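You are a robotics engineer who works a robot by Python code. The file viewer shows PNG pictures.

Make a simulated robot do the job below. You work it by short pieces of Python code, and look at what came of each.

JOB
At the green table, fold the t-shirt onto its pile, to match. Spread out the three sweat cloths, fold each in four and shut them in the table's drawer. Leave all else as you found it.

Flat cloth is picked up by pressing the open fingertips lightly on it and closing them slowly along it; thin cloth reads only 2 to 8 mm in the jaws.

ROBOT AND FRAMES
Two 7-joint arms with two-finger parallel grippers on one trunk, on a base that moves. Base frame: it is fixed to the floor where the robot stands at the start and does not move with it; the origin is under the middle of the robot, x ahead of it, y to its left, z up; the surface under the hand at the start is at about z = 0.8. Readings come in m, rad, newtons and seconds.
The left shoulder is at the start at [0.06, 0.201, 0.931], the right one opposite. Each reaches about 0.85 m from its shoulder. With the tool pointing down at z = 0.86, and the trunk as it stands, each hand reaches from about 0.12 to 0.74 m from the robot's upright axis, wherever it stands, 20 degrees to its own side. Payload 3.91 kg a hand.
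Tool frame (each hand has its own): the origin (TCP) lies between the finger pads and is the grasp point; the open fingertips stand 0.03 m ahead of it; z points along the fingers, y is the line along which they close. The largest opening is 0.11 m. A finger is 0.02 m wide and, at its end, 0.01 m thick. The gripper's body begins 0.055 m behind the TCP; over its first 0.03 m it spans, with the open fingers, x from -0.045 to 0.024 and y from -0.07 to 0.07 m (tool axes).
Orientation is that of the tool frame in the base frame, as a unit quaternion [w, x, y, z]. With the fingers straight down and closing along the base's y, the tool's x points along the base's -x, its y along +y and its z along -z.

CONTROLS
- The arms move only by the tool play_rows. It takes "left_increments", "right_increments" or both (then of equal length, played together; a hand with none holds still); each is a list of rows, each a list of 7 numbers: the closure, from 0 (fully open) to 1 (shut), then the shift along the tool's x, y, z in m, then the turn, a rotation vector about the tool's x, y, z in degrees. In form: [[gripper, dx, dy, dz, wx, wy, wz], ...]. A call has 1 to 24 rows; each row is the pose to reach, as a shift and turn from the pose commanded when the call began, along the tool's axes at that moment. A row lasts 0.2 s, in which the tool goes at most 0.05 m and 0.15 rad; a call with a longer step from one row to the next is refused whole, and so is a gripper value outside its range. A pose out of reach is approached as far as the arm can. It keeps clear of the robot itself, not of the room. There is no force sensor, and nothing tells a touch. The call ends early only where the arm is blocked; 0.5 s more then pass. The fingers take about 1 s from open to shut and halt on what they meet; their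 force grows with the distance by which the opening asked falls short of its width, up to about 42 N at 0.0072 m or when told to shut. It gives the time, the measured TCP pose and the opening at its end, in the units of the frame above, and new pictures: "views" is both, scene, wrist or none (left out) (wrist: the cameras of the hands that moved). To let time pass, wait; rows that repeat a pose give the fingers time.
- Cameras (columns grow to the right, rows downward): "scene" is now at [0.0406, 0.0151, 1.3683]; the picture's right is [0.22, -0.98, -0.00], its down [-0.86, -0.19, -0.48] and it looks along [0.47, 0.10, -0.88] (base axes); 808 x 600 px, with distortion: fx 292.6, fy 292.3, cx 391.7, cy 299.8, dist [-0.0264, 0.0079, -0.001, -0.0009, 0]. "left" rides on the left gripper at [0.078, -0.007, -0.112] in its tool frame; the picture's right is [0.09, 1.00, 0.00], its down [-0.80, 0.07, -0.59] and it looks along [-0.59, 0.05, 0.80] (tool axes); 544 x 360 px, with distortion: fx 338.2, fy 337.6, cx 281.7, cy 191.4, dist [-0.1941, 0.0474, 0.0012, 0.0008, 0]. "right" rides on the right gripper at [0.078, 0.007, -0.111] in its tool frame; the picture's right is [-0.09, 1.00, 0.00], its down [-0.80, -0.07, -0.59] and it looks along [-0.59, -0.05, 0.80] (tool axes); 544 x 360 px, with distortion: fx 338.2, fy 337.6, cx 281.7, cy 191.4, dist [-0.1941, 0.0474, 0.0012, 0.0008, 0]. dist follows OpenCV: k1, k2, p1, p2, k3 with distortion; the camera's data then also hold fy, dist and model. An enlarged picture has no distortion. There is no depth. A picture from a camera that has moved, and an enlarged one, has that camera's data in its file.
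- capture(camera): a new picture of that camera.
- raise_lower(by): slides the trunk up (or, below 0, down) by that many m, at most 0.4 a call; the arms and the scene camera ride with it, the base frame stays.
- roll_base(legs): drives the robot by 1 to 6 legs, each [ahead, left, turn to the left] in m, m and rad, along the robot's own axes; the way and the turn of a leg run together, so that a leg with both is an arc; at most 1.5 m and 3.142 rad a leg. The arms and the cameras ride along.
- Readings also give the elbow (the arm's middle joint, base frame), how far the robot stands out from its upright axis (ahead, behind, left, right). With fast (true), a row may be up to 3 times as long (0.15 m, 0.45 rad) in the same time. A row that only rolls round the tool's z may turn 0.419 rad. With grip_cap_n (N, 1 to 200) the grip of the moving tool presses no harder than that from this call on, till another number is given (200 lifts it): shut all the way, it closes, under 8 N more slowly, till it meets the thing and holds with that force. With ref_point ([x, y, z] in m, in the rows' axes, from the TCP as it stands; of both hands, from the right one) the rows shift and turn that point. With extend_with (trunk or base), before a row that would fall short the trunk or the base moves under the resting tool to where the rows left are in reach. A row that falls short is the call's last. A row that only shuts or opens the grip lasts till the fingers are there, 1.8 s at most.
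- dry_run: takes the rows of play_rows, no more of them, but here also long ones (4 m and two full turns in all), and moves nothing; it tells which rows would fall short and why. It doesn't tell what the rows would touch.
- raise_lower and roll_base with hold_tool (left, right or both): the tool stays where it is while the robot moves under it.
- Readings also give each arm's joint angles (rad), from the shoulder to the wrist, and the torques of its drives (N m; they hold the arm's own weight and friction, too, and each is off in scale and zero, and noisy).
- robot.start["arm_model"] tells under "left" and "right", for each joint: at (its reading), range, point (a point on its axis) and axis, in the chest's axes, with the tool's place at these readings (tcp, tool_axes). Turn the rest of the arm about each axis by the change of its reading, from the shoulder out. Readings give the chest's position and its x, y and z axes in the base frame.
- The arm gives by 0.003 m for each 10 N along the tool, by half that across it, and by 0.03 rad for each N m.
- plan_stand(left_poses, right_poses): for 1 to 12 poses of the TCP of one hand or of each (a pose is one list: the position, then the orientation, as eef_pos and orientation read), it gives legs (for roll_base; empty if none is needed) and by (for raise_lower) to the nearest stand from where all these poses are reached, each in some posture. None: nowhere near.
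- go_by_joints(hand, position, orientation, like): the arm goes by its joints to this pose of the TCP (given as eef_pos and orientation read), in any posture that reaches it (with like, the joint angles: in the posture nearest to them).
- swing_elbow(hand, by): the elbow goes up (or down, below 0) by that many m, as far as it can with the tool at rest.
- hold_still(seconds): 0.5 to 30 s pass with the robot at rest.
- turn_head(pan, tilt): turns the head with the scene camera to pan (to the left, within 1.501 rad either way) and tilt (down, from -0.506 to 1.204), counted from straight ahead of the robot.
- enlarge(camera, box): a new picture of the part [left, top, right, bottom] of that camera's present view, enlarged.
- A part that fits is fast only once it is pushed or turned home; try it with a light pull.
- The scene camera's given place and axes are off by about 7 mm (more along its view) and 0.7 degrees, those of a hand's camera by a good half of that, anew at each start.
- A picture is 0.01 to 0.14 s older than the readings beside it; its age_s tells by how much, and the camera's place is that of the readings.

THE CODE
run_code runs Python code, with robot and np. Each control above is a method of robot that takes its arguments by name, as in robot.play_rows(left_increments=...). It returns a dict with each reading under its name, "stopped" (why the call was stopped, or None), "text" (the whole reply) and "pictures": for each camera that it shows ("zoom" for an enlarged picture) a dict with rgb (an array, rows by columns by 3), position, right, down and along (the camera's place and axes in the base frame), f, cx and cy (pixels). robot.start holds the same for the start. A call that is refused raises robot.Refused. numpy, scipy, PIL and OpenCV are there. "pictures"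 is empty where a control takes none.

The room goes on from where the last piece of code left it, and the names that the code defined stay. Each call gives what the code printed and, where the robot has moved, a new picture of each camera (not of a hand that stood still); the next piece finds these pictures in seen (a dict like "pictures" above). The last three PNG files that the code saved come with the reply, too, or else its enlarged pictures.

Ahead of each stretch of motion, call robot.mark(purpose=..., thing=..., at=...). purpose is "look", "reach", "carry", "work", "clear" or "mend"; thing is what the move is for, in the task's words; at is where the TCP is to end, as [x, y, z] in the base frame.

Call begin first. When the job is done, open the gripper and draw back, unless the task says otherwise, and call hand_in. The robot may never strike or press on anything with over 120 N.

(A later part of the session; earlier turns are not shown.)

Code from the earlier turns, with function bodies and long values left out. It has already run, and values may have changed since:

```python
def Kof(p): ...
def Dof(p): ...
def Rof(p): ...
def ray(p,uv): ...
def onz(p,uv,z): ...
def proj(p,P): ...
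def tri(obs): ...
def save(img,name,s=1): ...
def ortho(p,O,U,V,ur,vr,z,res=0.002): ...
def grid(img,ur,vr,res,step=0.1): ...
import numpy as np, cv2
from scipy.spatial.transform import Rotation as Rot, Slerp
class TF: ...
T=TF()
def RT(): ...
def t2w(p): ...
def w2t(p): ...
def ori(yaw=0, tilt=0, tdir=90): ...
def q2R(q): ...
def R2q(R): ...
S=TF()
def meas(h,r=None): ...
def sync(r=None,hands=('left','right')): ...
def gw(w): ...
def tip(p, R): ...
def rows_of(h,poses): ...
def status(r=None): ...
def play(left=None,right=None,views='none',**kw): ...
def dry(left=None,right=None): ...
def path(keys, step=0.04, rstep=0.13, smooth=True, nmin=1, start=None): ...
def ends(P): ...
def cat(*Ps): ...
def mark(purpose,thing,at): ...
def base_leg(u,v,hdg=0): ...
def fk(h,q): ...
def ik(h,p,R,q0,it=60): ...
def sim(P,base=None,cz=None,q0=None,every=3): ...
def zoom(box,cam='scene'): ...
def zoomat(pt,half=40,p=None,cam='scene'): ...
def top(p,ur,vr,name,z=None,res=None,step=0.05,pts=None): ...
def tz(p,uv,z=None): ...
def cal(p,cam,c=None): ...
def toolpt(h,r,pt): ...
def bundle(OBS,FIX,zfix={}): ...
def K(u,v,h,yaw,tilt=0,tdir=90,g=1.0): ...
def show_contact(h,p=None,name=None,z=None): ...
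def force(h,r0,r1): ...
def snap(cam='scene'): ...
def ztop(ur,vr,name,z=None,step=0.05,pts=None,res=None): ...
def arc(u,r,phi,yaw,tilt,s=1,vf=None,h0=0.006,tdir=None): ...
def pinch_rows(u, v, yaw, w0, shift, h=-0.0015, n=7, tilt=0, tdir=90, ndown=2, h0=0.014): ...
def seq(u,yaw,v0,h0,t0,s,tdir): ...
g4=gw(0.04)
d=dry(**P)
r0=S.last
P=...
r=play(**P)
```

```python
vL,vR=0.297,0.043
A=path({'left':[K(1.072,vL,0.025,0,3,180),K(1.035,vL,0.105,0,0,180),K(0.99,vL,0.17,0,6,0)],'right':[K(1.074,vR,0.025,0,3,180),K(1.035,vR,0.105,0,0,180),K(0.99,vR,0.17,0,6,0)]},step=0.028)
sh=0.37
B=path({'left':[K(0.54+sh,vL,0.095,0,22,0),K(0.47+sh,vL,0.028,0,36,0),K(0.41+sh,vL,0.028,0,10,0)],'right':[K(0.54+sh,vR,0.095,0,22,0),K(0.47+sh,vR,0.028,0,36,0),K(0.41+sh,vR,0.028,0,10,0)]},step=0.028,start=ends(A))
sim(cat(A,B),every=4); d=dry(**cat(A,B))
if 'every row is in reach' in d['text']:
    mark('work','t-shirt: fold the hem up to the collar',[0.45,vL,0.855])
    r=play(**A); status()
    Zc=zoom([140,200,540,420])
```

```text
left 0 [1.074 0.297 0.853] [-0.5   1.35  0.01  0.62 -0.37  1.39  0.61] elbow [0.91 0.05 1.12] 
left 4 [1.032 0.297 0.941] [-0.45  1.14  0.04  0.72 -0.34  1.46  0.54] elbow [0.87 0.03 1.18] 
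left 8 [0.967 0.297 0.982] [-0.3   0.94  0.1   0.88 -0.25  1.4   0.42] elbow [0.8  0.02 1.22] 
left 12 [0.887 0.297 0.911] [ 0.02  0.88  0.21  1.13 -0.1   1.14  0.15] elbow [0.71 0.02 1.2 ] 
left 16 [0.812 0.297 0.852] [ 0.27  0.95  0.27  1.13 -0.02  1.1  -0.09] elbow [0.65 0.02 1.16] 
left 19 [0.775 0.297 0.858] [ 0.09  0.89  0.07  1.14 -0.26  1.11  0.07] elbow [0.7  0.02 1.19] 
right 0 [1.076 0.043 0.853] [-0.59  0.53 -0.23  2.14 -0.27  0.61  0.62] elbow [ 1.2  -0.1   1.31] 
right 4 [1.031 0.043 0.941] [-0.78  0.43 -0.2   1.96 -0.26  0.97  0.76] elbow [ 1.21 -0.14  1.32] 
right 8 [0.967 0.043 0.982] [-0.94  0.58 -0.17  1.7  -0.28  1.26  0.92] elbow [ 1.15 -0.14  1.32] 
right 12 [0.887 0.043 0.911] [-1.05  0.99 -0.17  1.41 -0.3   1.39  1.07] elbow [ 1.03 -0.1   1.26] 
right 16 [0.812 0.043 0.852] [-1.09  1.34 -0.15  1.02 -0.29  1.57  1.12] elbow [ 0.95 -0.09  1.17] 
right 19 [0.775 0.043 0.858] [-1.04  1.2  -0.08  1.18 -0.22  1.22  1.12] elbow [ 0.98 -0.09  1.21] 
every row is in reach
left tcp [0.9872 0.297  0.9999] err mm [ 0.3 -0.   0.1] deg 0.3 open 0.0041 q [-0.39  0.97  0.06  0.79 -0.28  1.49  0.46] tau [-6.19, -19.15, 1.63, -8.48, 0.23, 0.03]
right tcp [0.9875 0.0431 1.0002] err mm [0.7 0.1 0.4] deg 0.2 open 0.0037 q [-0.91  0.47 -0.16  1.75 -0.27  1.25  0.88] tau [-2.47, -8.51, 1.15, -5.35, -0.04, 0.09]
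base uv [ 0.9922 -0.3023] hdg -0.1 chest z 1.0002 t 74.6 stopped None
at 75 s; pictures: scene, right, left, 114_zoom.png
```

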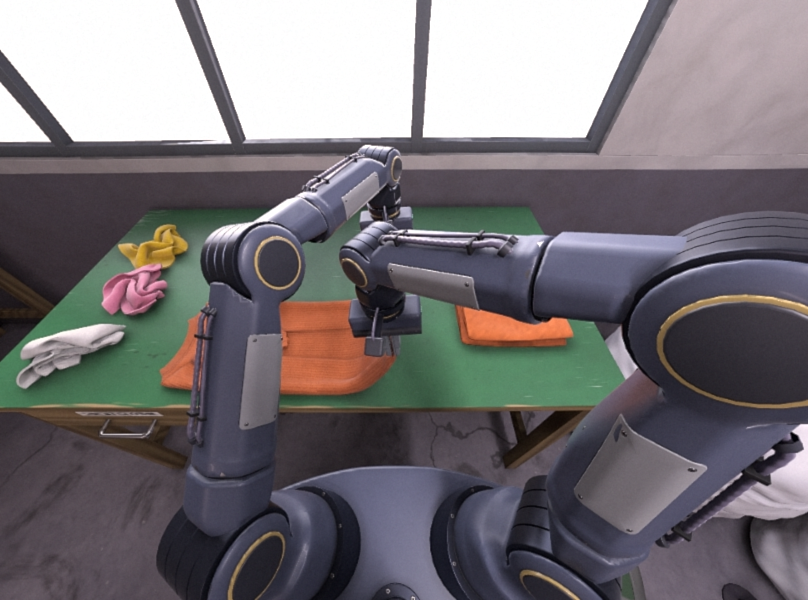

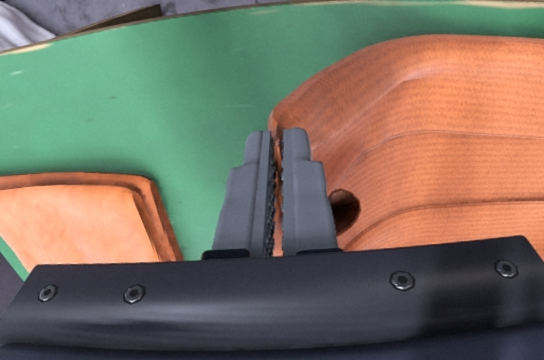

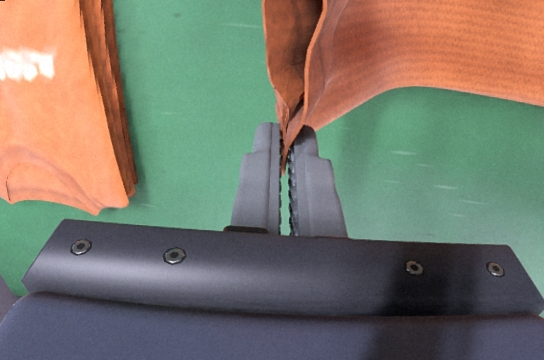

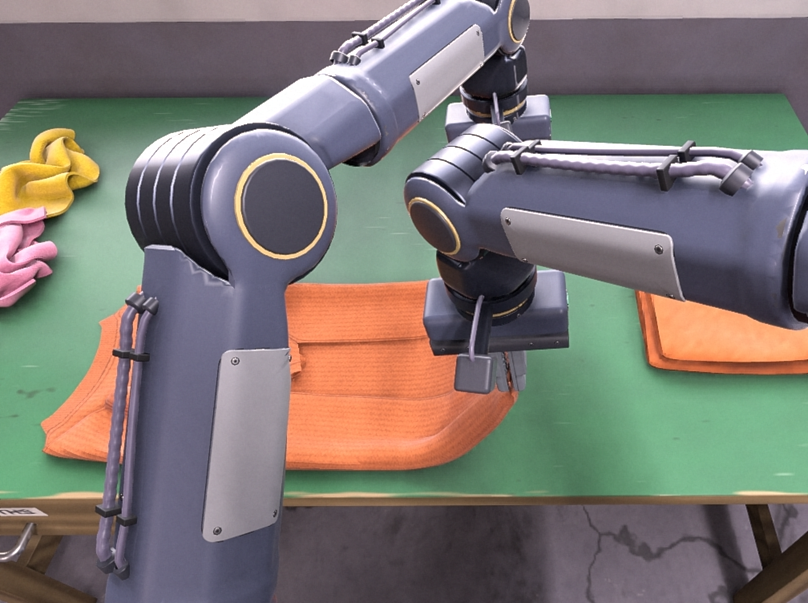

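```python
r=robot.roll_base(legs=[[0.0,0.37,0.0]]); sync(r); status()
Zc=ztop((0.3,1.0),(-0.05,0.45),'t.png',z=0.807)
```

```text
left tcp [0.61   0.2978 1.0001] err mm [0. 0. 0.] deg 0.0 open 0.0041 q [-0.39  0.97  0.06  0.78 -0.28  1.49  0.46] tau [-5.53, -19.44, 1.41, -8.42, 0.12, 0.03]
right tcp [0.6103 0.0443 0.9996] err mm [0. 0. 0.] deg 0.0 open 0.0037 q [-0.91  0.47 -0.16  1.75 -0.27  1.25  0.88] tau [-3.47, -8.46, 1.6, -5.72, 0.09, 0.07]
base uv [ 0.6132 -0.3031] hdg 0.1 chest z 1.0002 t 77.2 stopped None
at 78 s; pictures: scene, right, left, t.png
```

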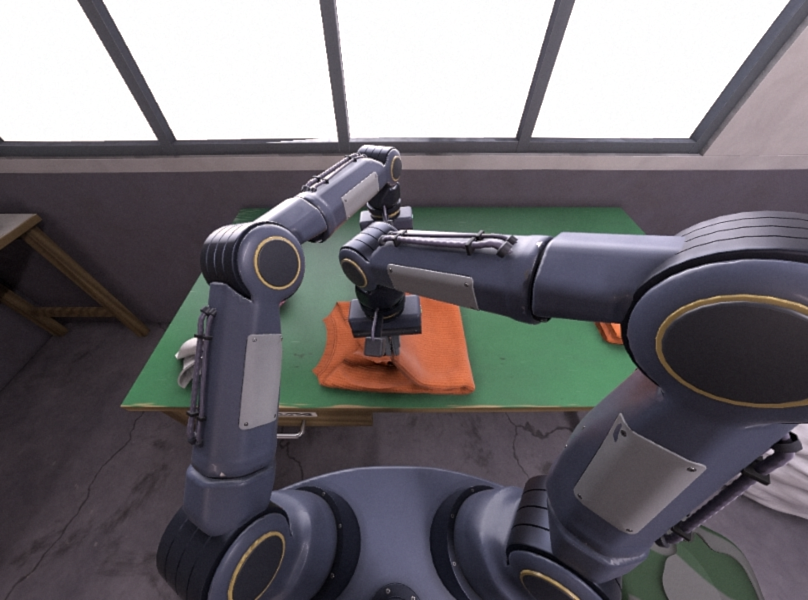

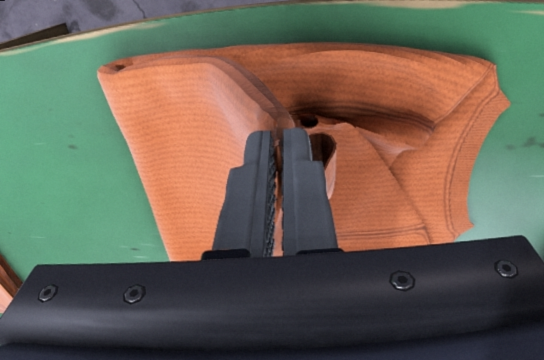

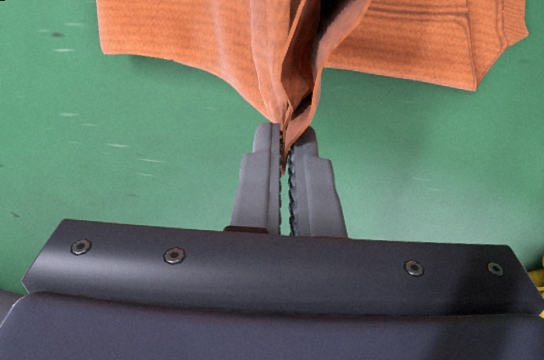

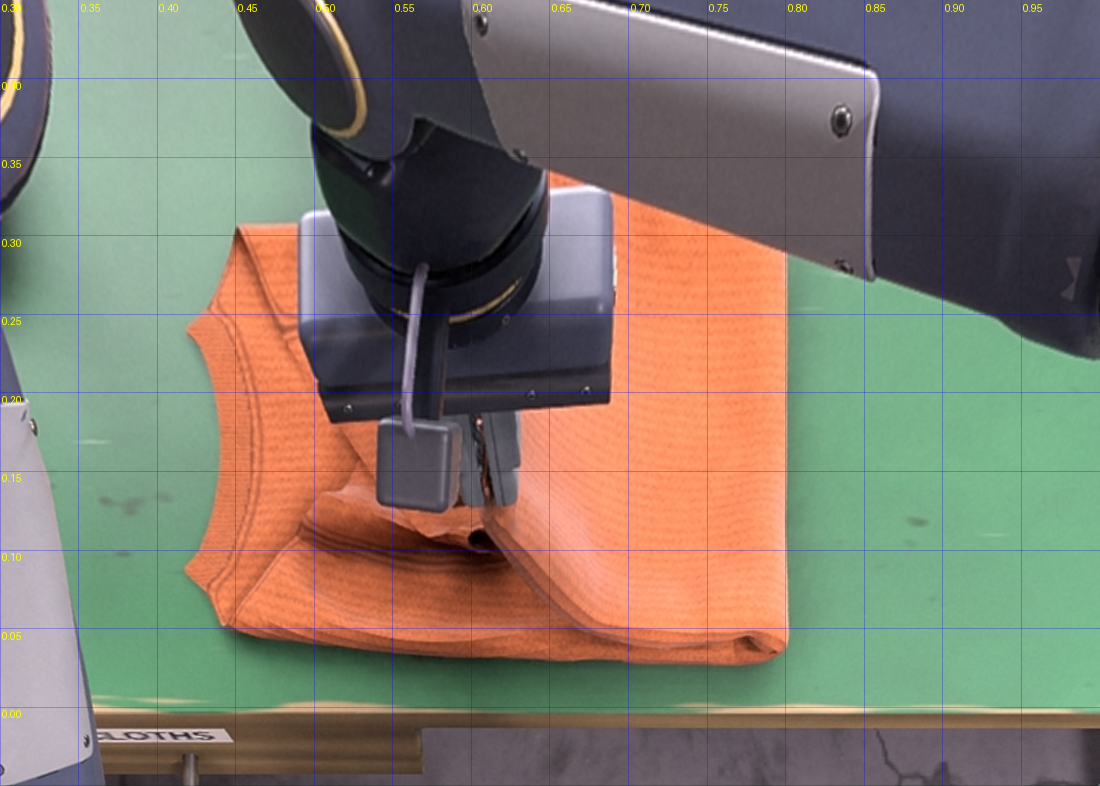

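```python
vL,vR=0.297,0.044
B=path({'left':[K(0.54,vL,0.115,0,20,0),K(0.495,vL,0.065,0,30,0),K(0.462,vL,0.028,0,36,0)],'right':[K(0.54,vR,0.115,0,20,0),K(0.495,vR,0.065,0,30,0),K(0.462,vR,0.028,0,36,0)]},step=0.024)
d=dry(**B)
if 'every row is in reach' in d['text']:
    r=play(**B); status()
    Zc=ztop((0.3,1.0),(-0.05,0.45),'t.png',z=0.812)
```

```text
every row is in reach
left tcp [0.4435 0.2965 0.8527] err mm [-0.9 -0.5  0.4] deg 0.2 open 0.004 q [ 0.29  0.94  0.28  1.16  0.05  1.09 -0.15] tau [-5.93, -19.56, 3.75, -6.91, 0.77, 0.17]
right tcp [0.4435 0.0434 0.8522] err mm [-0.9 -0.6 -0.1] deg 0.4 open 0.0038 q [-1.11  1.36 -0.16  1.02 -0.31  1.63  1.13] tau [-2.94, -18.95, 0.34, -5.0, -0.13, 0.5]
base uv [ 0.6134 -0.3032] hdg 0.1 chest z 1.0003 t 80.1 stopped None
at 80 s; pictures: scene, right, left, t.png
```

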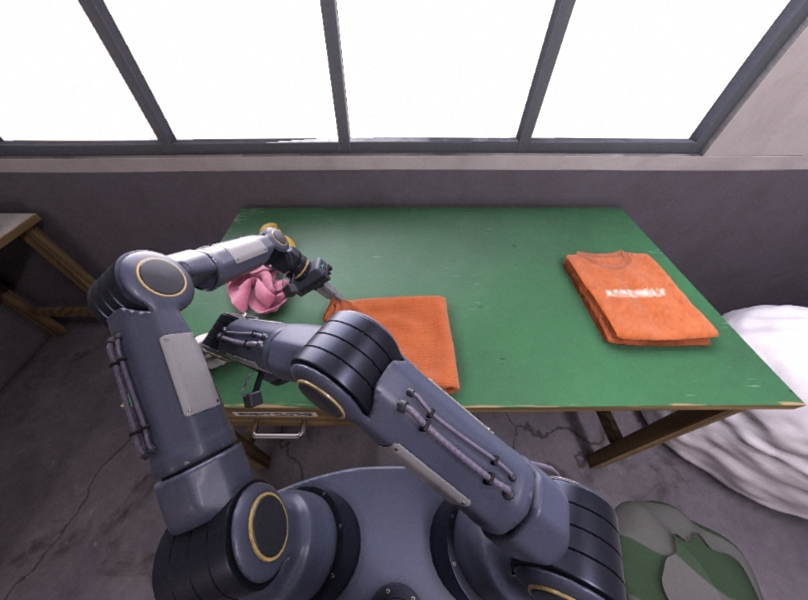

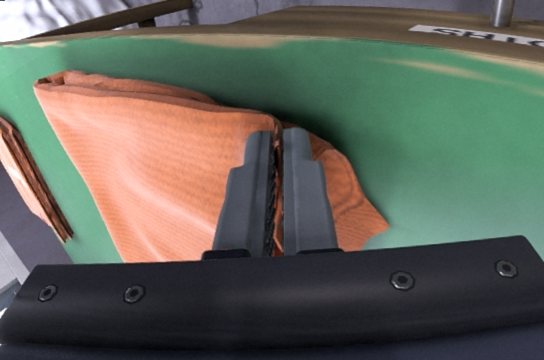

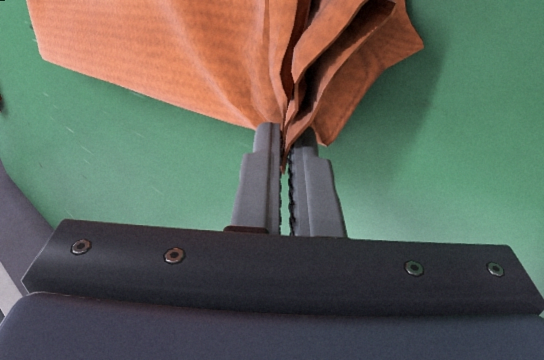

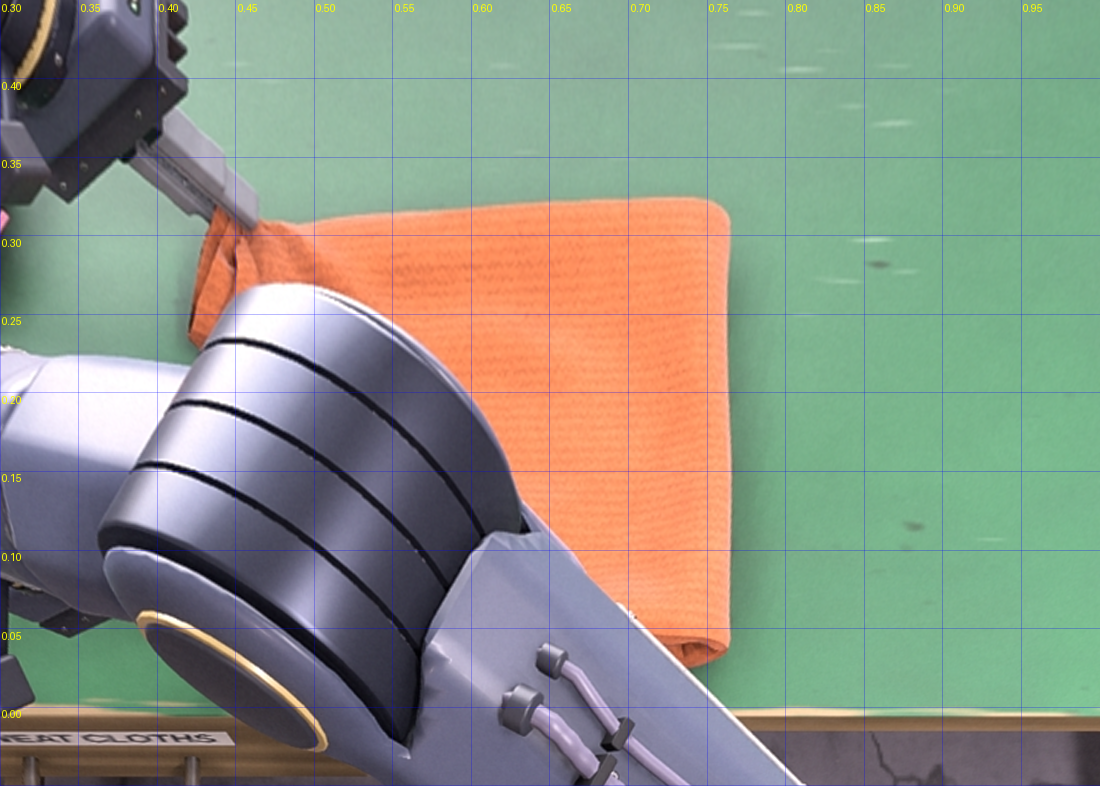

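```python
mark('clear','t-shirt: hem',[0.405,0.297,0.87])
def seq2(u0,v,h0,t0):
    return [K(u0-du,v,h0+dh,0,t0*ft,0,gw(w)) for du,dh,ft,w in
      [(0.002,0,1,0.008),(0.004,0.001,1,0.016),(0.007,0.002,0.93,0.02),(0.014,0,0.78,0.02),(0.026,-0.004,0.6,0.02),(0.040,-0.006,0.42,0.02),(0.054,-0.006,0.24,0.02),(0.060,0.01,0.1,0.02),(0.055,0.035,0.0,0.02)]]
P={'left':seq2(0.462,vL,0.028,36),'right':seq2(0.462,vR,0.028,36)}
d=dry(**P)
if 'every row is in reach' in d['text']:
    r=play(**P); status()
```

```text
every row is in reach
left tcp [0.4049 0.297  0.8931] err mm [-2.1 -0.   0.1] deg 0.2 open 0.02 q [-0.08  0.85 -0.05  1.15 -0.34  1.18  0.18] tau [-5.95, -17.51, 1.78, -8.3, 0.18, 0.26]
right tcp [0.4058 0.0441 0.8931] err mm [-1.2  0.1  0.1] deg 0.5 open 0.0203 q [-1.    1.02 -0.04  1.35 -0.19  1.06  1.09] tau [-3.8, -15.54, 1.46, -5.55, 0.14, 0.02]
base uv [ 0.6134 -0.3032] hdg 0.1 chest z 1.0002 t 82.4 stopped None
at 82 s; pictures: scene, right, left
```

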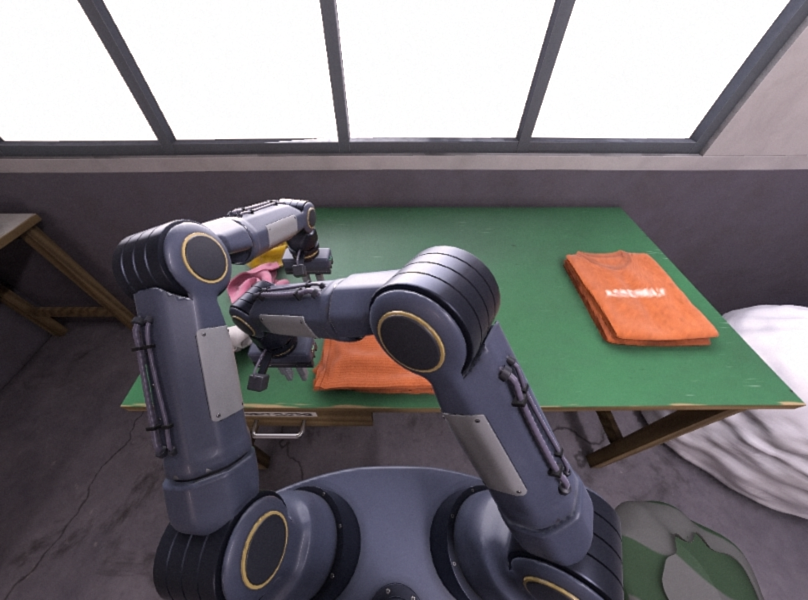

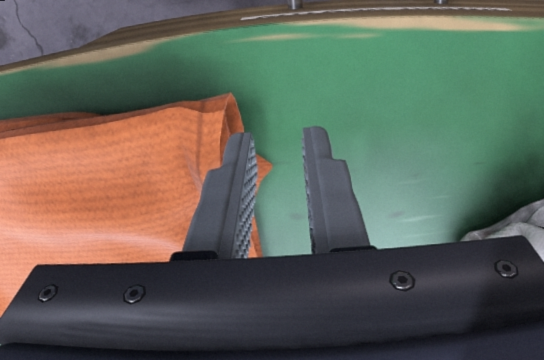

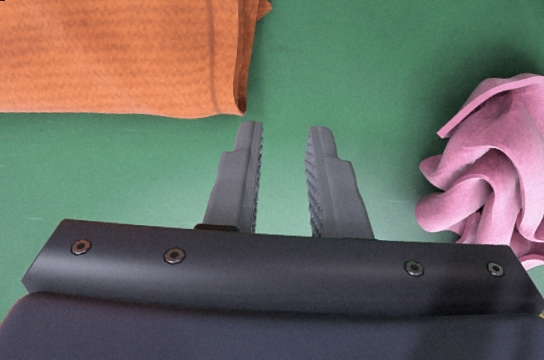

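```python
def emu(P,base,cz):
    # the same poses relative to the robot, as if it stood at base with the chest at cz
    x,y,a=S.last['robot x, y, heading']; b=w2t([x,y,0]); Rn=Rot.from_euler('z',a-T.ang-np.pi/2); Rb=Rot.from_euler('z',base[2],degrees=True)
    o=np.array([base[0],base[1],cz]); on=np.array([b[0],b[1],S.last['chest position'][2]]); D=Rn*Rb.inv()
    return {h:[(D.apply(p-o)+on,D*R,g) for p,R,g in ps] for h,ps in P.items()}
def pair(c,h,th,half,tilt,tdir=90,g=1.0,yaw0=0):
    # two hands on a line through c; th=0: left far, right near; th=90: left at -u, right at +u
    a=np.radians(th); d=np.array([-np.sin(a),np.cos(a)])*half
    return K(c[0]+d[0],c[1]+d[1],h,yaw0+th,tilt,tdir,g),K(c[0]-d[0],c[1]-d[1],h,yaw0+th,tilt,tdir,g)
def keys(ps): return {'left':[p[0] for p in ps],'right':[p[1] for p in ps]}
half=0.12
st=pair((0.72,0.174),0.0,0,half,5,180)
ks=[pair((0.73,0.174),0.04,0,half,4,180),pair((0.79,0.174),0.22,0,half,0),pair((0.87,0.18),0.36,0,half,5),pair((1.0,0.26),0.37,35,half,28),pair((1.17,0.41),0.37,72,half,50),pair((1.31,0.51),0.355,90,half,62),pair((1.31,0.515),0.32,90,half,62),pair((1.31,0.36),0.20,90,half,50),pair((1.31,0.20),0.06,90,half,35)]
PP=path(keys(ks),start={'left':st[0],'right':st[1]},step=0.04); print(len(PP['left']))
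sim(PP,base=(1.06,-0.26,0),cz=1.09,every=5)
d=dry(**emu(PP,(1.06,-0.26,0),1.09))
```

```text
40
left 0 [0.732 0.294 0.868] [ 0.15  0.89 -0.12  1.34 -0.42  0.86  0.05] elbow [0.75 0.06 1.28] 
left 5 [0.792 0.294 1.054] [-0.02  0.63 -0.05  1.25 -0.34  1.28  0.08] elbow [ 0.77 -0.    1.35] 
left 10 [0.881 0.3   1.192] [-0.26  0.55 -0.02  1.05 -0.35  1.48  0.33] elbow [ 0.8  -0.03  1.38] 
left 15 [0.93  0.343 1.196] [-0.43  0.54 -0.13  1.19 -0.44  1.08  0.98] elbow [ 0.83 -0.05  1.39] 
left 20 [1.006 0.395 1.193] [-0.6   0.67 -0.27  1.16 -0.5   0.78  1.59] elbow [ 0.88 -0.03  1.38] 
left 25 [1.116 0.449 1.186] [-0.76  0.99 -0.45  0.89 -0.54  0.67  2.15] elbow [0.98 0.   1.33] 
left 30 [1.19  0.465 1.094] [-0.82  1.28 -0.59  0.76 -0.55  0.57  2.58] elbow [1.05 0.02 1.26] 
left 35 [1.19  0.3   0.989] [-1.17  1.18 -0.69  1.45 -0.56  0.36  2.88] elbow [ 1.08 -0.08  1.31] 
left 39 [1.19  0.183 0.885] [-1.31  1.27 -0.63  1.71 -0.4   0.24  2.95] elbow [ 1.12 -0.12  1.29] 
right 0 [0.732 0.054 0.868] [-1.08  1.45  0.    0.97 -0.16  0.98  1.18] elbow [ 1.   -0.04  1.23] 
right 5 [0.792 0.054 1.054] [-1.1   1.07 -0.    1.06 -0.16  1.33  1.16] elbow [ 1.07 -0.07  1.33] 
right 10 [0.894 0.062 1.192] [-1.11  0.69 -0.04  1.22 -0.27  1.5   1.02] elbow [ 1.17 -0.11  1.4 ] 
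right 15 [1.066 0.146 1.196] [-0.91  0.28 -0.09  1.7  -0.62  1.15  0.4 ] elbow [ 1.3  -0.15  1.42] 
right 20 [1.211 0.276 1.193] [-0.57  0.23 -0.22  1.71 -0.77  0.73 -0.32] elbow [ 1.33 -0.14  1.41] 
right 25 [1.354 0.41  1.186] [ 0.    0.44 -0.03  1.38 -0.48  0.38 -1.23] elbow [ 1.37 -0.06  1.38] 
right 30 [1.43  0.465 1.094] [ 0.36  0.69  0.21  1.23 -0.4   0.2  -1.69] elbow [ 1.42 -0.    1.31] 
right 35 [1.43  0.3   0.989] [ 0.48  0.46  0.12  1.84 -0.42 -0.03 -1.69] elbow [ 1.43 -0.07  1.35] 
right 39 [1.43  0.183 0.885] [ 0.54  0.51 -0.04  2.12 -0.46 -0.2  -1.77] elbow [ 1.44 -0.06  1.34] 
right hand would fall short: row 5, 6, 7, 8, 9 (row 5: the arm would meet the other arm; short by 0.077 m and 0.035 rad; another posture of the arm reaches the last pose; with extend_with the robot looks for a place from which the rows are in reach)
at 82 s; pictures: scene
```

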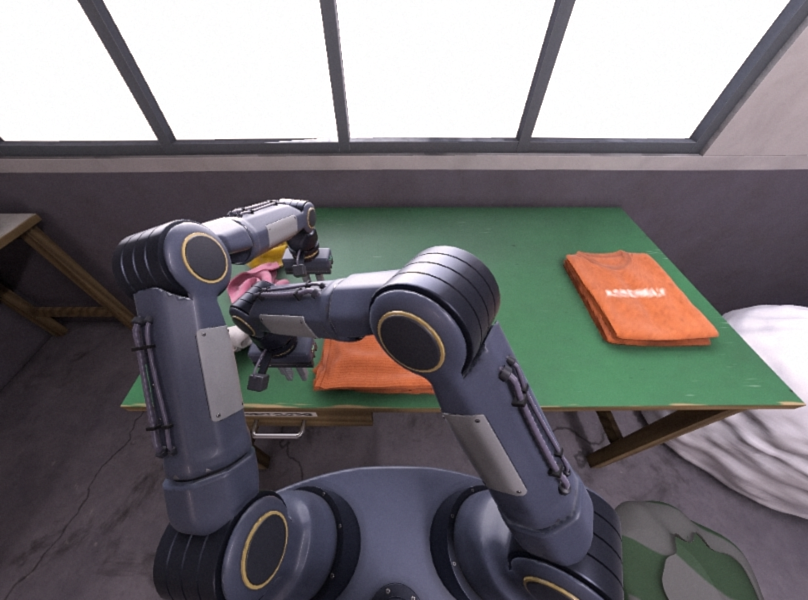

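```python
b0=(0.6134,-0.3032,0.1); b1=(1.06,-0.26,0); CZ=1.09
ks=[pair((0.715,0.174),0.04,0,half,4,180),pair((0.66,0.165),0.19,0,half,4),pair((0.615,0.15),0.335,0,half,12),pair((0.66,0.16),0.36,25,half,22),pair((0.76,0.20),0.37,65,half,33),pair((0.86,0.25),0.37,90,half,42)]
PA=path(keys(ks),start={'left':st[0],'right':st[1]},step=0.04); print(len(PA['left']))
q=sim(PA,base=b0,cz=CZ,every=6)
s2=pair((0.86+0.4466,0.293),0.37,90,half,42)
ks=[pair((1.31,0.51),0.355,90,half,62),pair((1.31,0.515),0.32,90,half,62),pair((1.31,0.36),0.20,90,half,50),pair((1.31,0.20),0.06,90,half,35)]
PB=path(keys(ks),start={'left':s2[0],'right':s2[1]},step=0.04)
sim(PB,base=b1,cz=CZ,every=5,q0=q)
d=dry(**cat(emu(PA,b0,CZ),emu(PB,b1,CZ)))
```

```text
22
left 0 [0.717 0.294 0.869] [-0.51  1.52 -0.03  0.53 -0.34  1.32  0.63] elbow [0.56 0.05 1.16] 
left 6 [0.637 0.275 1.091] [-0.53  0.93 -0.03  0.94 -0.35  1.35  0.58] elbow [ 0.47 -0.01  1.33] 
left 12 [0.61  0.256 1.189] [-0.68  0.66 -0.16  1.14 -0.42  1.21  1.09] elbow [ 0.44 -0.09  1.39] 
left 18 [0.663 0.233 1.195] [-0.96  0.64 -0.37  1.3  -0.48  0.98  2.03] elbow [ 0.47 -0.13  1.4 ] 
left 21 [0.74  0.23  1.192] [-1.12  0.8  -0.48  1.21 -0.5   0.93  2.52] elbow [ 0.54 -0.14  1.39] 
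right 0 [0.717 0.054 0.869] [-0.4   0.73 -0.19  2.15 -0.4   0.38  0.63] elbow [ 0.82 -0.04  1.36] 
right 6 [0.636 0.034 1.091] [-0.85  0.31 -0.12  1.93 -0.35  1.08  0.91] elbow [ 0.85 -0.18  1.42] 
right 12 [0.721 0.043 1.189] [-0.86 -0.04 -0.13  1.94 -0.56  1.22  0.37] elbow [ 0.94 -0.26  1.4 ] 
right 18 [0.892 0.15  1.195] [-0.68 -0.1  -0.55  1.83 -0.55  0.86 -0.97] elbow [ 0.95 -0.27  1.4 ] 
right 21 [0.98  0.23  1.192] [-0.48  0.14 -0.76  1.6   0.02  0.65 -1.96] elbow [ 0.91 -0.2   1.41] 
left 0 [1.187 0.311 1.192] [-1.05  0.87 -0.47  1.1  -0.49  0.9   2.48] elbow [ 0.99 -0.07  1.37] 
left 5 [1.19  0.487 1.156] [-0.75  1.29 -0.53  0.53 -0.55  0.69  2.46] elbow [1.04 0.03 1.25] 
left 10 [1.19  0.358 1.034] [-1.06  1.18 -0.68  1.27 -0.59  0.42  2.81] elbow [ 1.07 -0.05  1.31] 
left 15 [1.19  0.211 0.911] [-1.28  1.23 -0.65  1.66 -0.46  0.27  2.95] elbow [ 1.11 -0.11  1.3 ] 
left 16 [1.19  0.183 0.885] [-1.31  1.27 -0.63  1.71 -0.4   0.24  2.95] elbow [ 1.12 -0.12  1.29] 
right 0 [1.427 0.311 1.192] [-0.39  0.26 -0.73  1.5   0.17  0.62 -2.06] elbow [ 1.34 -0.12  1.41] 
right 5 [1.43  0.487 1.156] [ 0.03  0.69 -0.33  1.07  0.62  0.32 -2.41] elbow [1.36 0.01 1.33] 
right 10 [1.43  0.358 1.034] [ 0.35  0.5   0.03  1.66  0.67  0.05 -2.72] elbow [ 1.42 -0.05  1.35] 
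right 15 [1.43  0.211 0.911] [ 0.82  0.51  0.37  2.07  0.52 -0.16 -2.8 ] elbow [ 1.48 -0.09  1.33] 
right 16 [1.43  0.183 0.885] [ 0.9   0.55  0.39  2.12  0.47 -0.2  -2.81] elbow [ 1.49 -0.09  1.31] 
every row is in reach
at 82 s; pictures: scene
```

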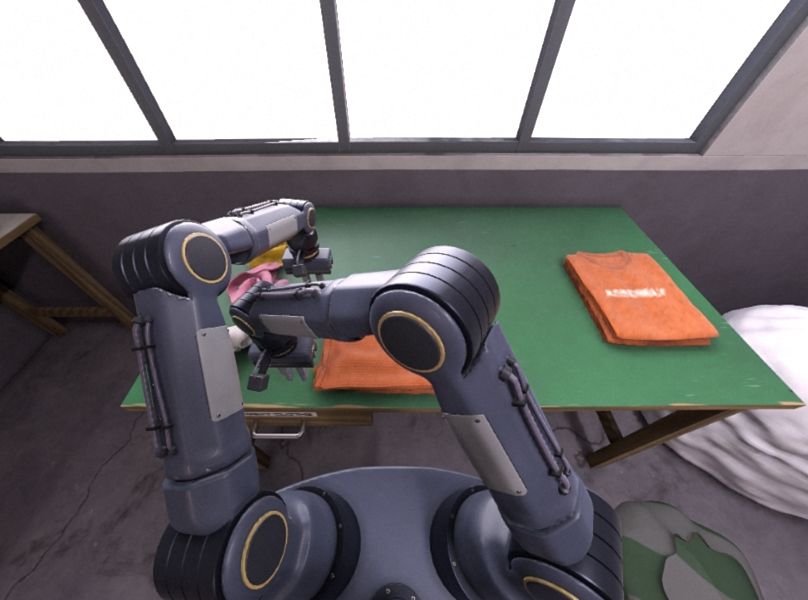

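```python
mark('reach','t-shirt: its fold',[0.742,0.292,0.87])
r=robot.raise_lower(by=0.09); sync(r)
g5=gw(0.056)
P=path({'left':[K(0.60,0.294,0.11,0,3,180,g5),K(0.742,0.292,0.04,0,6,180,g5)],'right':[K(0.60,0.05,0.11,0,3,180,g5),K(0.742,0.056,0.04,0,6,180,g5)]},step=0.045)
d=dry(**P)
if 'every row is in reach' in d['text']:
    r=play(**P); status()
    show_contact('left',name='l.png',z=0.815);show_contact('right',name='r.png',z=0.815)
    Zc=ztop((0.35,0.9),(-0.05,0.4),'t.png',z=0.812)
```

```text
every row is in reach
left tcp [0.7462 0.2926 0.8702] err mm [1.1 0.6 0.4] deg 0.4 open 0.056 q [-0.56  1.6  -0.06  0.39 -0.34  1.41  0.65] tau [-5.72, -22.2, 0.18, -8.61, -0.03, 0.32]
right tcp [0.746  0.0546 0.8707] err mm [ 0.9 -1.4  0.9] deg 0.1 open 0.0559 q [-0.3   0.67 -0.19  2.19 -0.38  0.36  0.52] tau [-3.68, -9.44, 1.99, -1.76, 0.05, -0.07]
base uv [ 0.6133 -0.3032] hdg 0.1 chest z 1.0899 t 87.0 stopped None
at 87 s; pictures: scene, right, left, l.png, r.png, t.png
```

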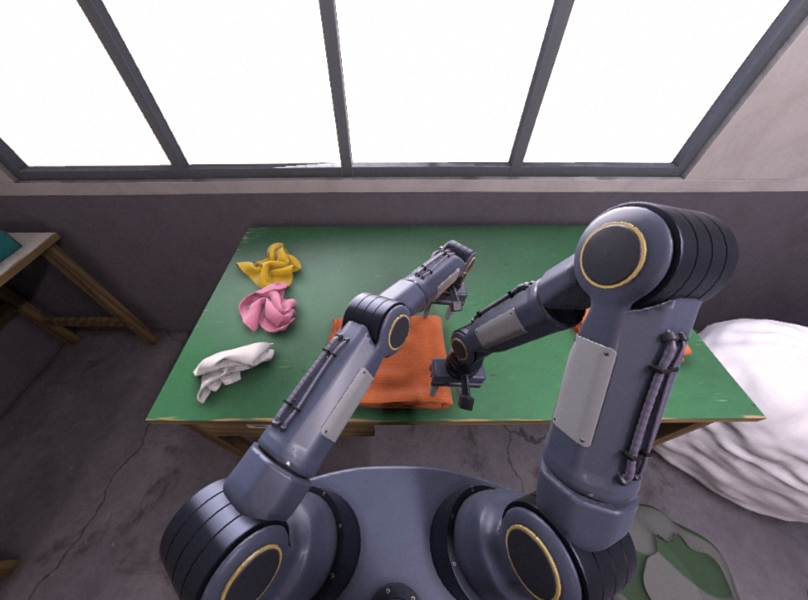

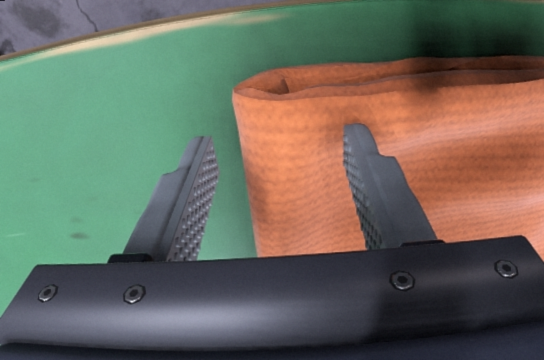

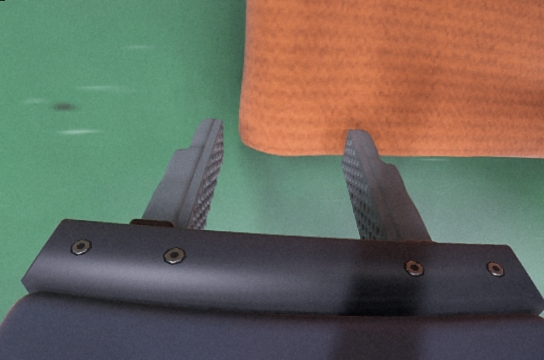

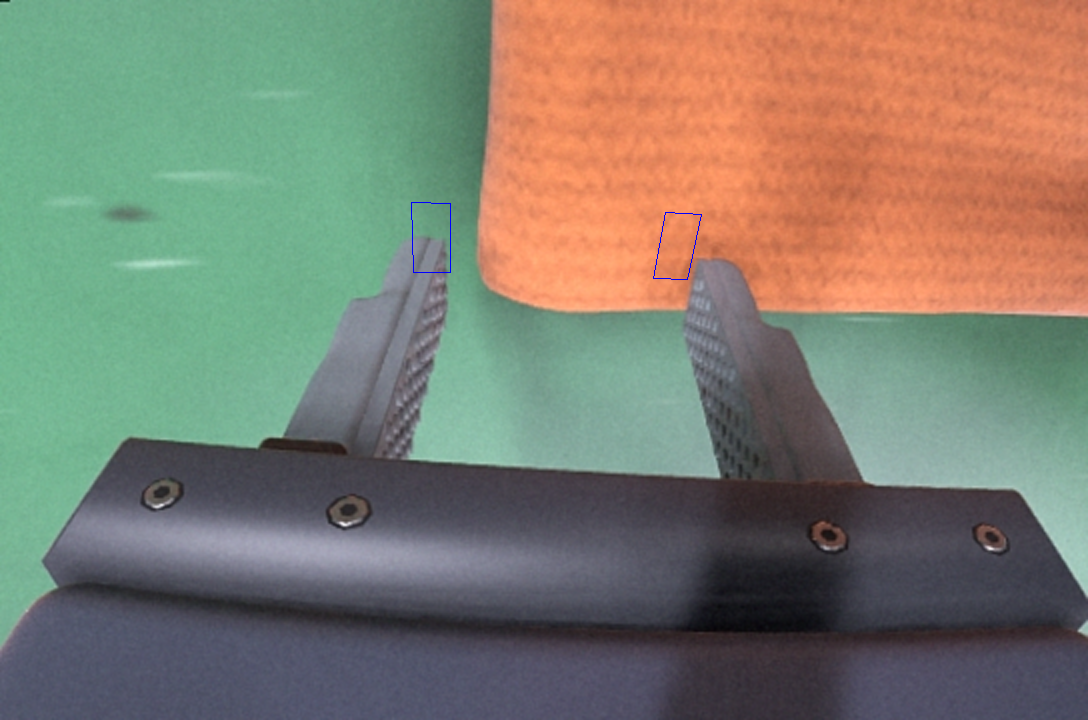

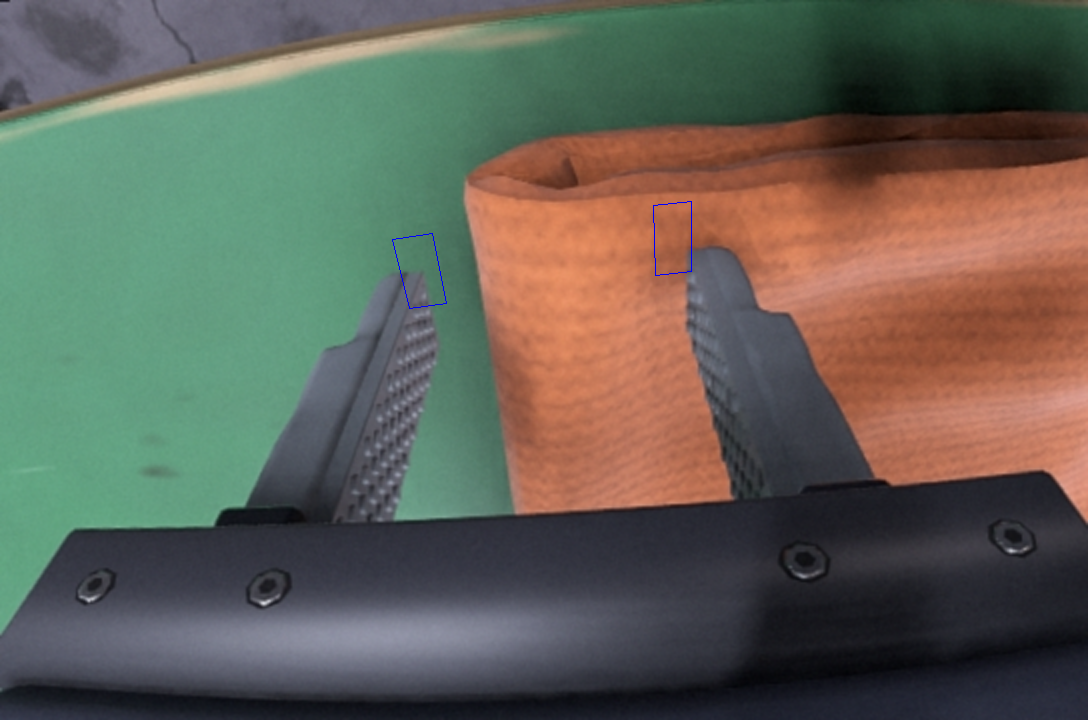

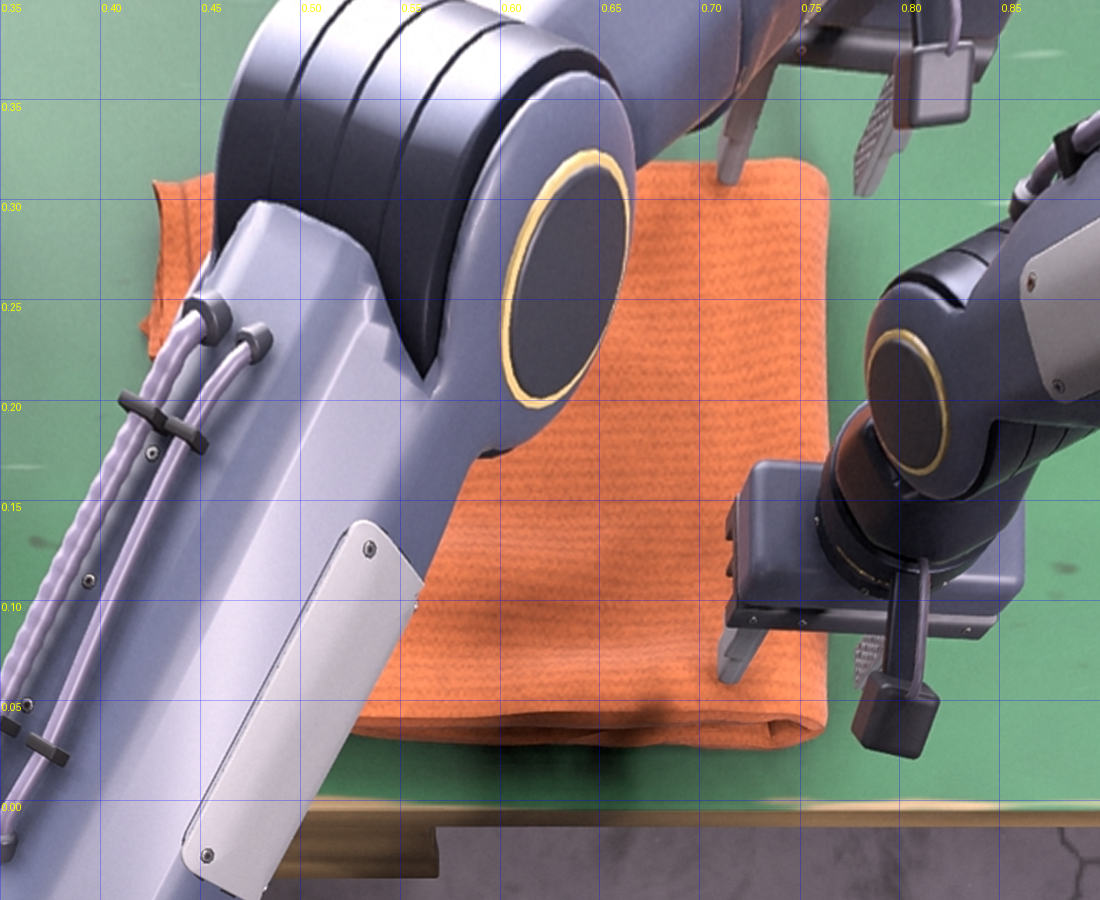

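```python
r0=S.last
mark('reach','t-shirt: its fold',[0.72,0.292,0.833])
P={'left':pinch_rows(0.739,0.291,0,0.056,(-0.022,0),h=0.002,tilt=6,tdir=180,h0=0.04,ndown=3,n=9),'right':pinch_rows(0.739,0.057,0,0.056,(-0.022,0),h=0.002,tilt=6,tdir=180,h0=0.04,ndown=3,n=9)}
r=play(**P); status(); print(force('left',r0,r),force('right',r0,r))
Zl=zoom([170,30,400,200],'left');Zr=zoom([170,40,400,220],'right')
```

```text
left tcp [0.7225 0.2913 0.8369] err mm [2.4 0.3 5.1] deg 0.5 open 0.0091 q [-0.52  1.57 -0.07  0.54 -0.34  1.28  0.65] tau [-2.63, -17.37, -1.0, -5.54, -0.49, 0.0]
right tcp [0.7218 0.0561 0.8363] err mm [ 1.6 -0.9  4.5] deg 0.3 open 0.0089 q [-0.35  0.82 -0.2   2.15 -0.37  0.25  0.57] tau [-4.46, -7.32, 1.97, 0.06, 0.18, -0.2]
base uv [ 0.6134 -0.3032] hdg 0.1 chest z 1.09 t 90.3 stopped None
[-2.1054 -1.9446 10.0117] [ 1.4653 -2.5775  6.0655]
at 90 s; pictures: scene, right, left, 141_zoom.png, 142_zoom.png
```

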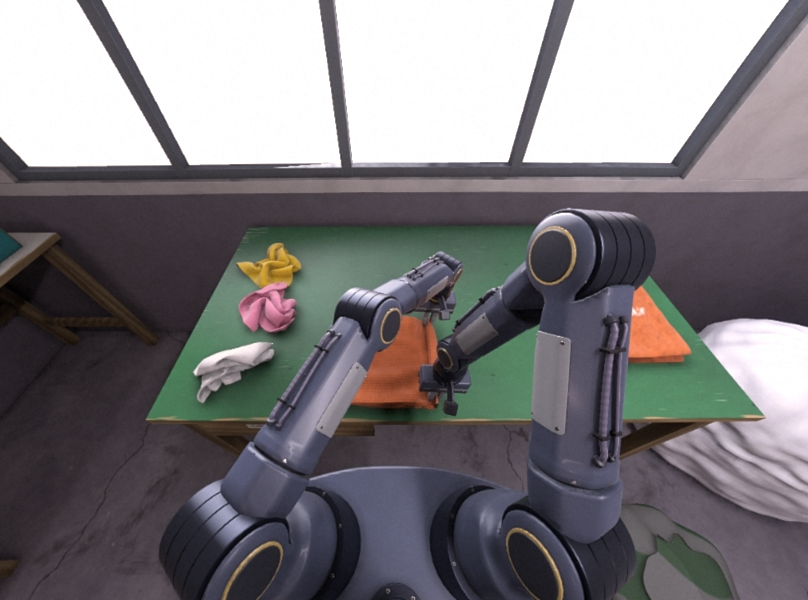

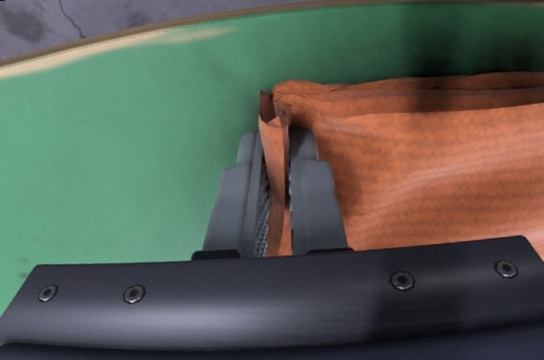

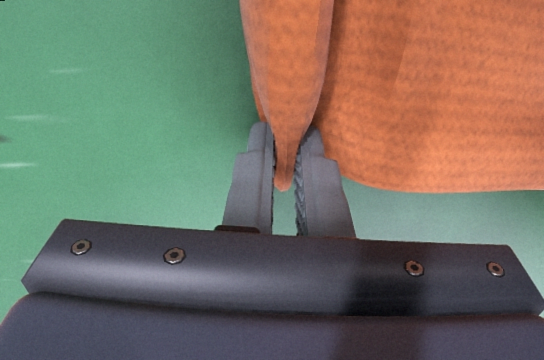

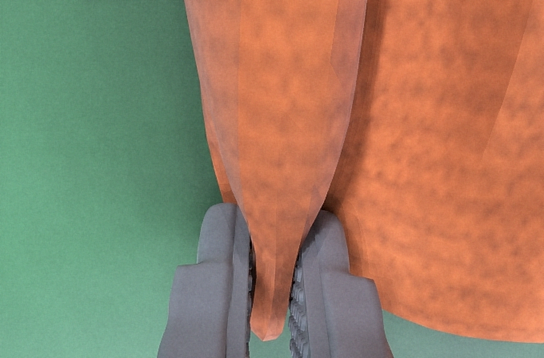

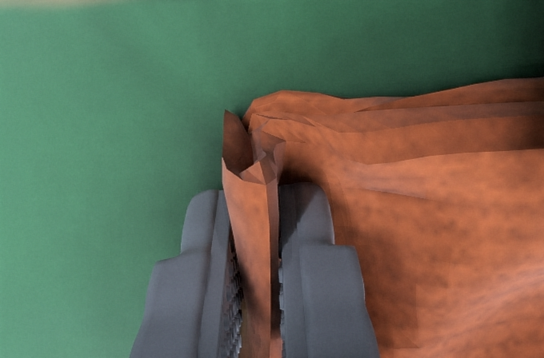

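```python
half=0.1175
ks=[pair((0.712,0.174),0.04,0,half,4,180),pair((0.66,0.172),0.19,0,half,3),pair((0.615,0.168),0.33,0,half,14),pair((0.66,0.17),0.355,25,half,24),pair((0.76,0.20),0.365,65,half,33),pair((0.86,0.25),0.365,90,half,42)]
PA=path(keys(ks),step=0.032,rstep=0.11); print(len(PA['left']))
d=dry(**PA)
if 'every row is in reach' in d['text']:
    mark('carry','t-shirt',[1.19,0.19,0.88])
    r=play(**PA); status()
    Zc=zoom([330,150,620,400])
```

```text
27
every row is in reach
left tcp [0.7444 0.2282 1.1872] err mm [ 1.9 -1.7 -0.1] deg 0.4 open 0.0082 q [-1.15  0.8  -0.5   1.24 -0.51  0.91  2.54] tau [-3.11, -14.81, -1.09, -10.0, -0.39, -0.27]
right tcp [0.979  0.2281 1.1877] err mm [ 1.5 -1.8  0.4] deg 0.1 open 0.0082 q [-0.48  0.11 -0.75  1.63 -0.03  0.63 -1.92] tau [-2.28, -4.11, 1.61, -7.56, 0.18, -0.94]
base uv [ 0.6133 -0.3032] hdg 0.1 chest z 1.0901 t 97.6 stopped None
at 98 s; pictures: scene, right, left, 147_zoom.png
```

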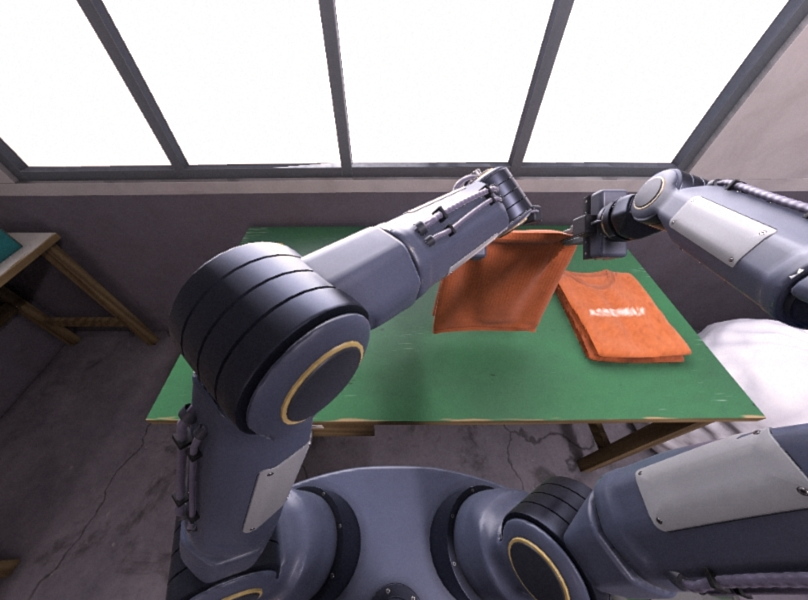

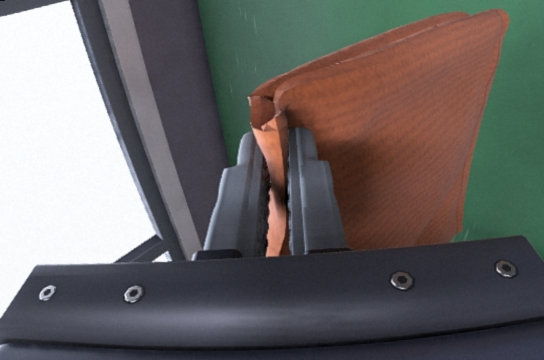

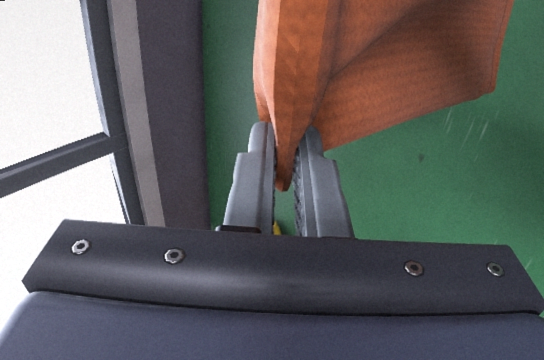

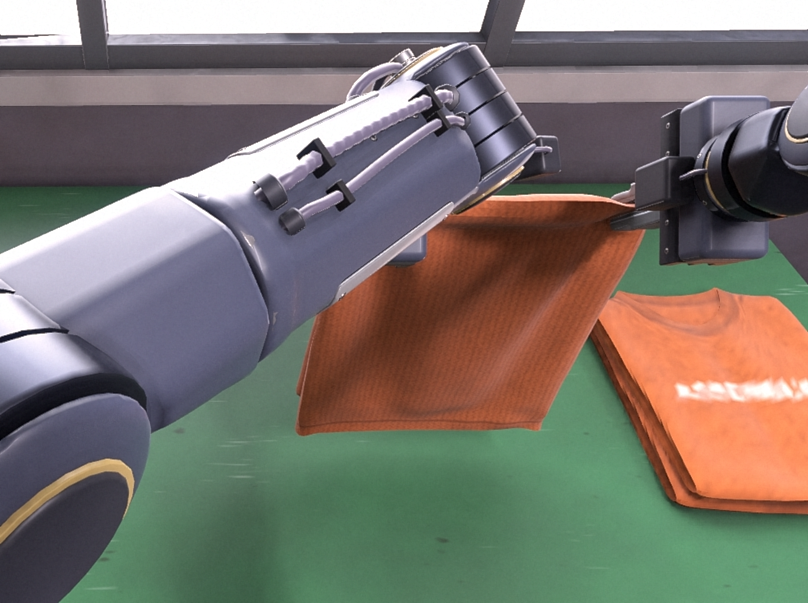

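```python
zc=cal(Zc,'scene'); pr=snap('right'); pl=snap('left')
X,e=tri([(zc,(541,429)),(pr,(508,14))]); print('hem R',w2t(X),e)
X,e=tri([(zc,(298,434)),(pr,(462,232))]); print('hem L',w2t(X),e)
Zp=cal(zoom([545,255,705,375]),'scene')
top(Zp,(1.1,1.55),(0.1,0.58),'pile.png',z=0.836,step=0.05)
save(zoom([380,0,544,120],'right')['rgb'],'r.png')
```

```text
hem R [1.0044 0.2139 0.8817] [5.557283187293532, 6.715412525598133]
hem L [0.7245 0.2087 0.877 ] [6.338806261382822, 5.315894720279621]
at 99 s; pictures: pile.png, r.png
```

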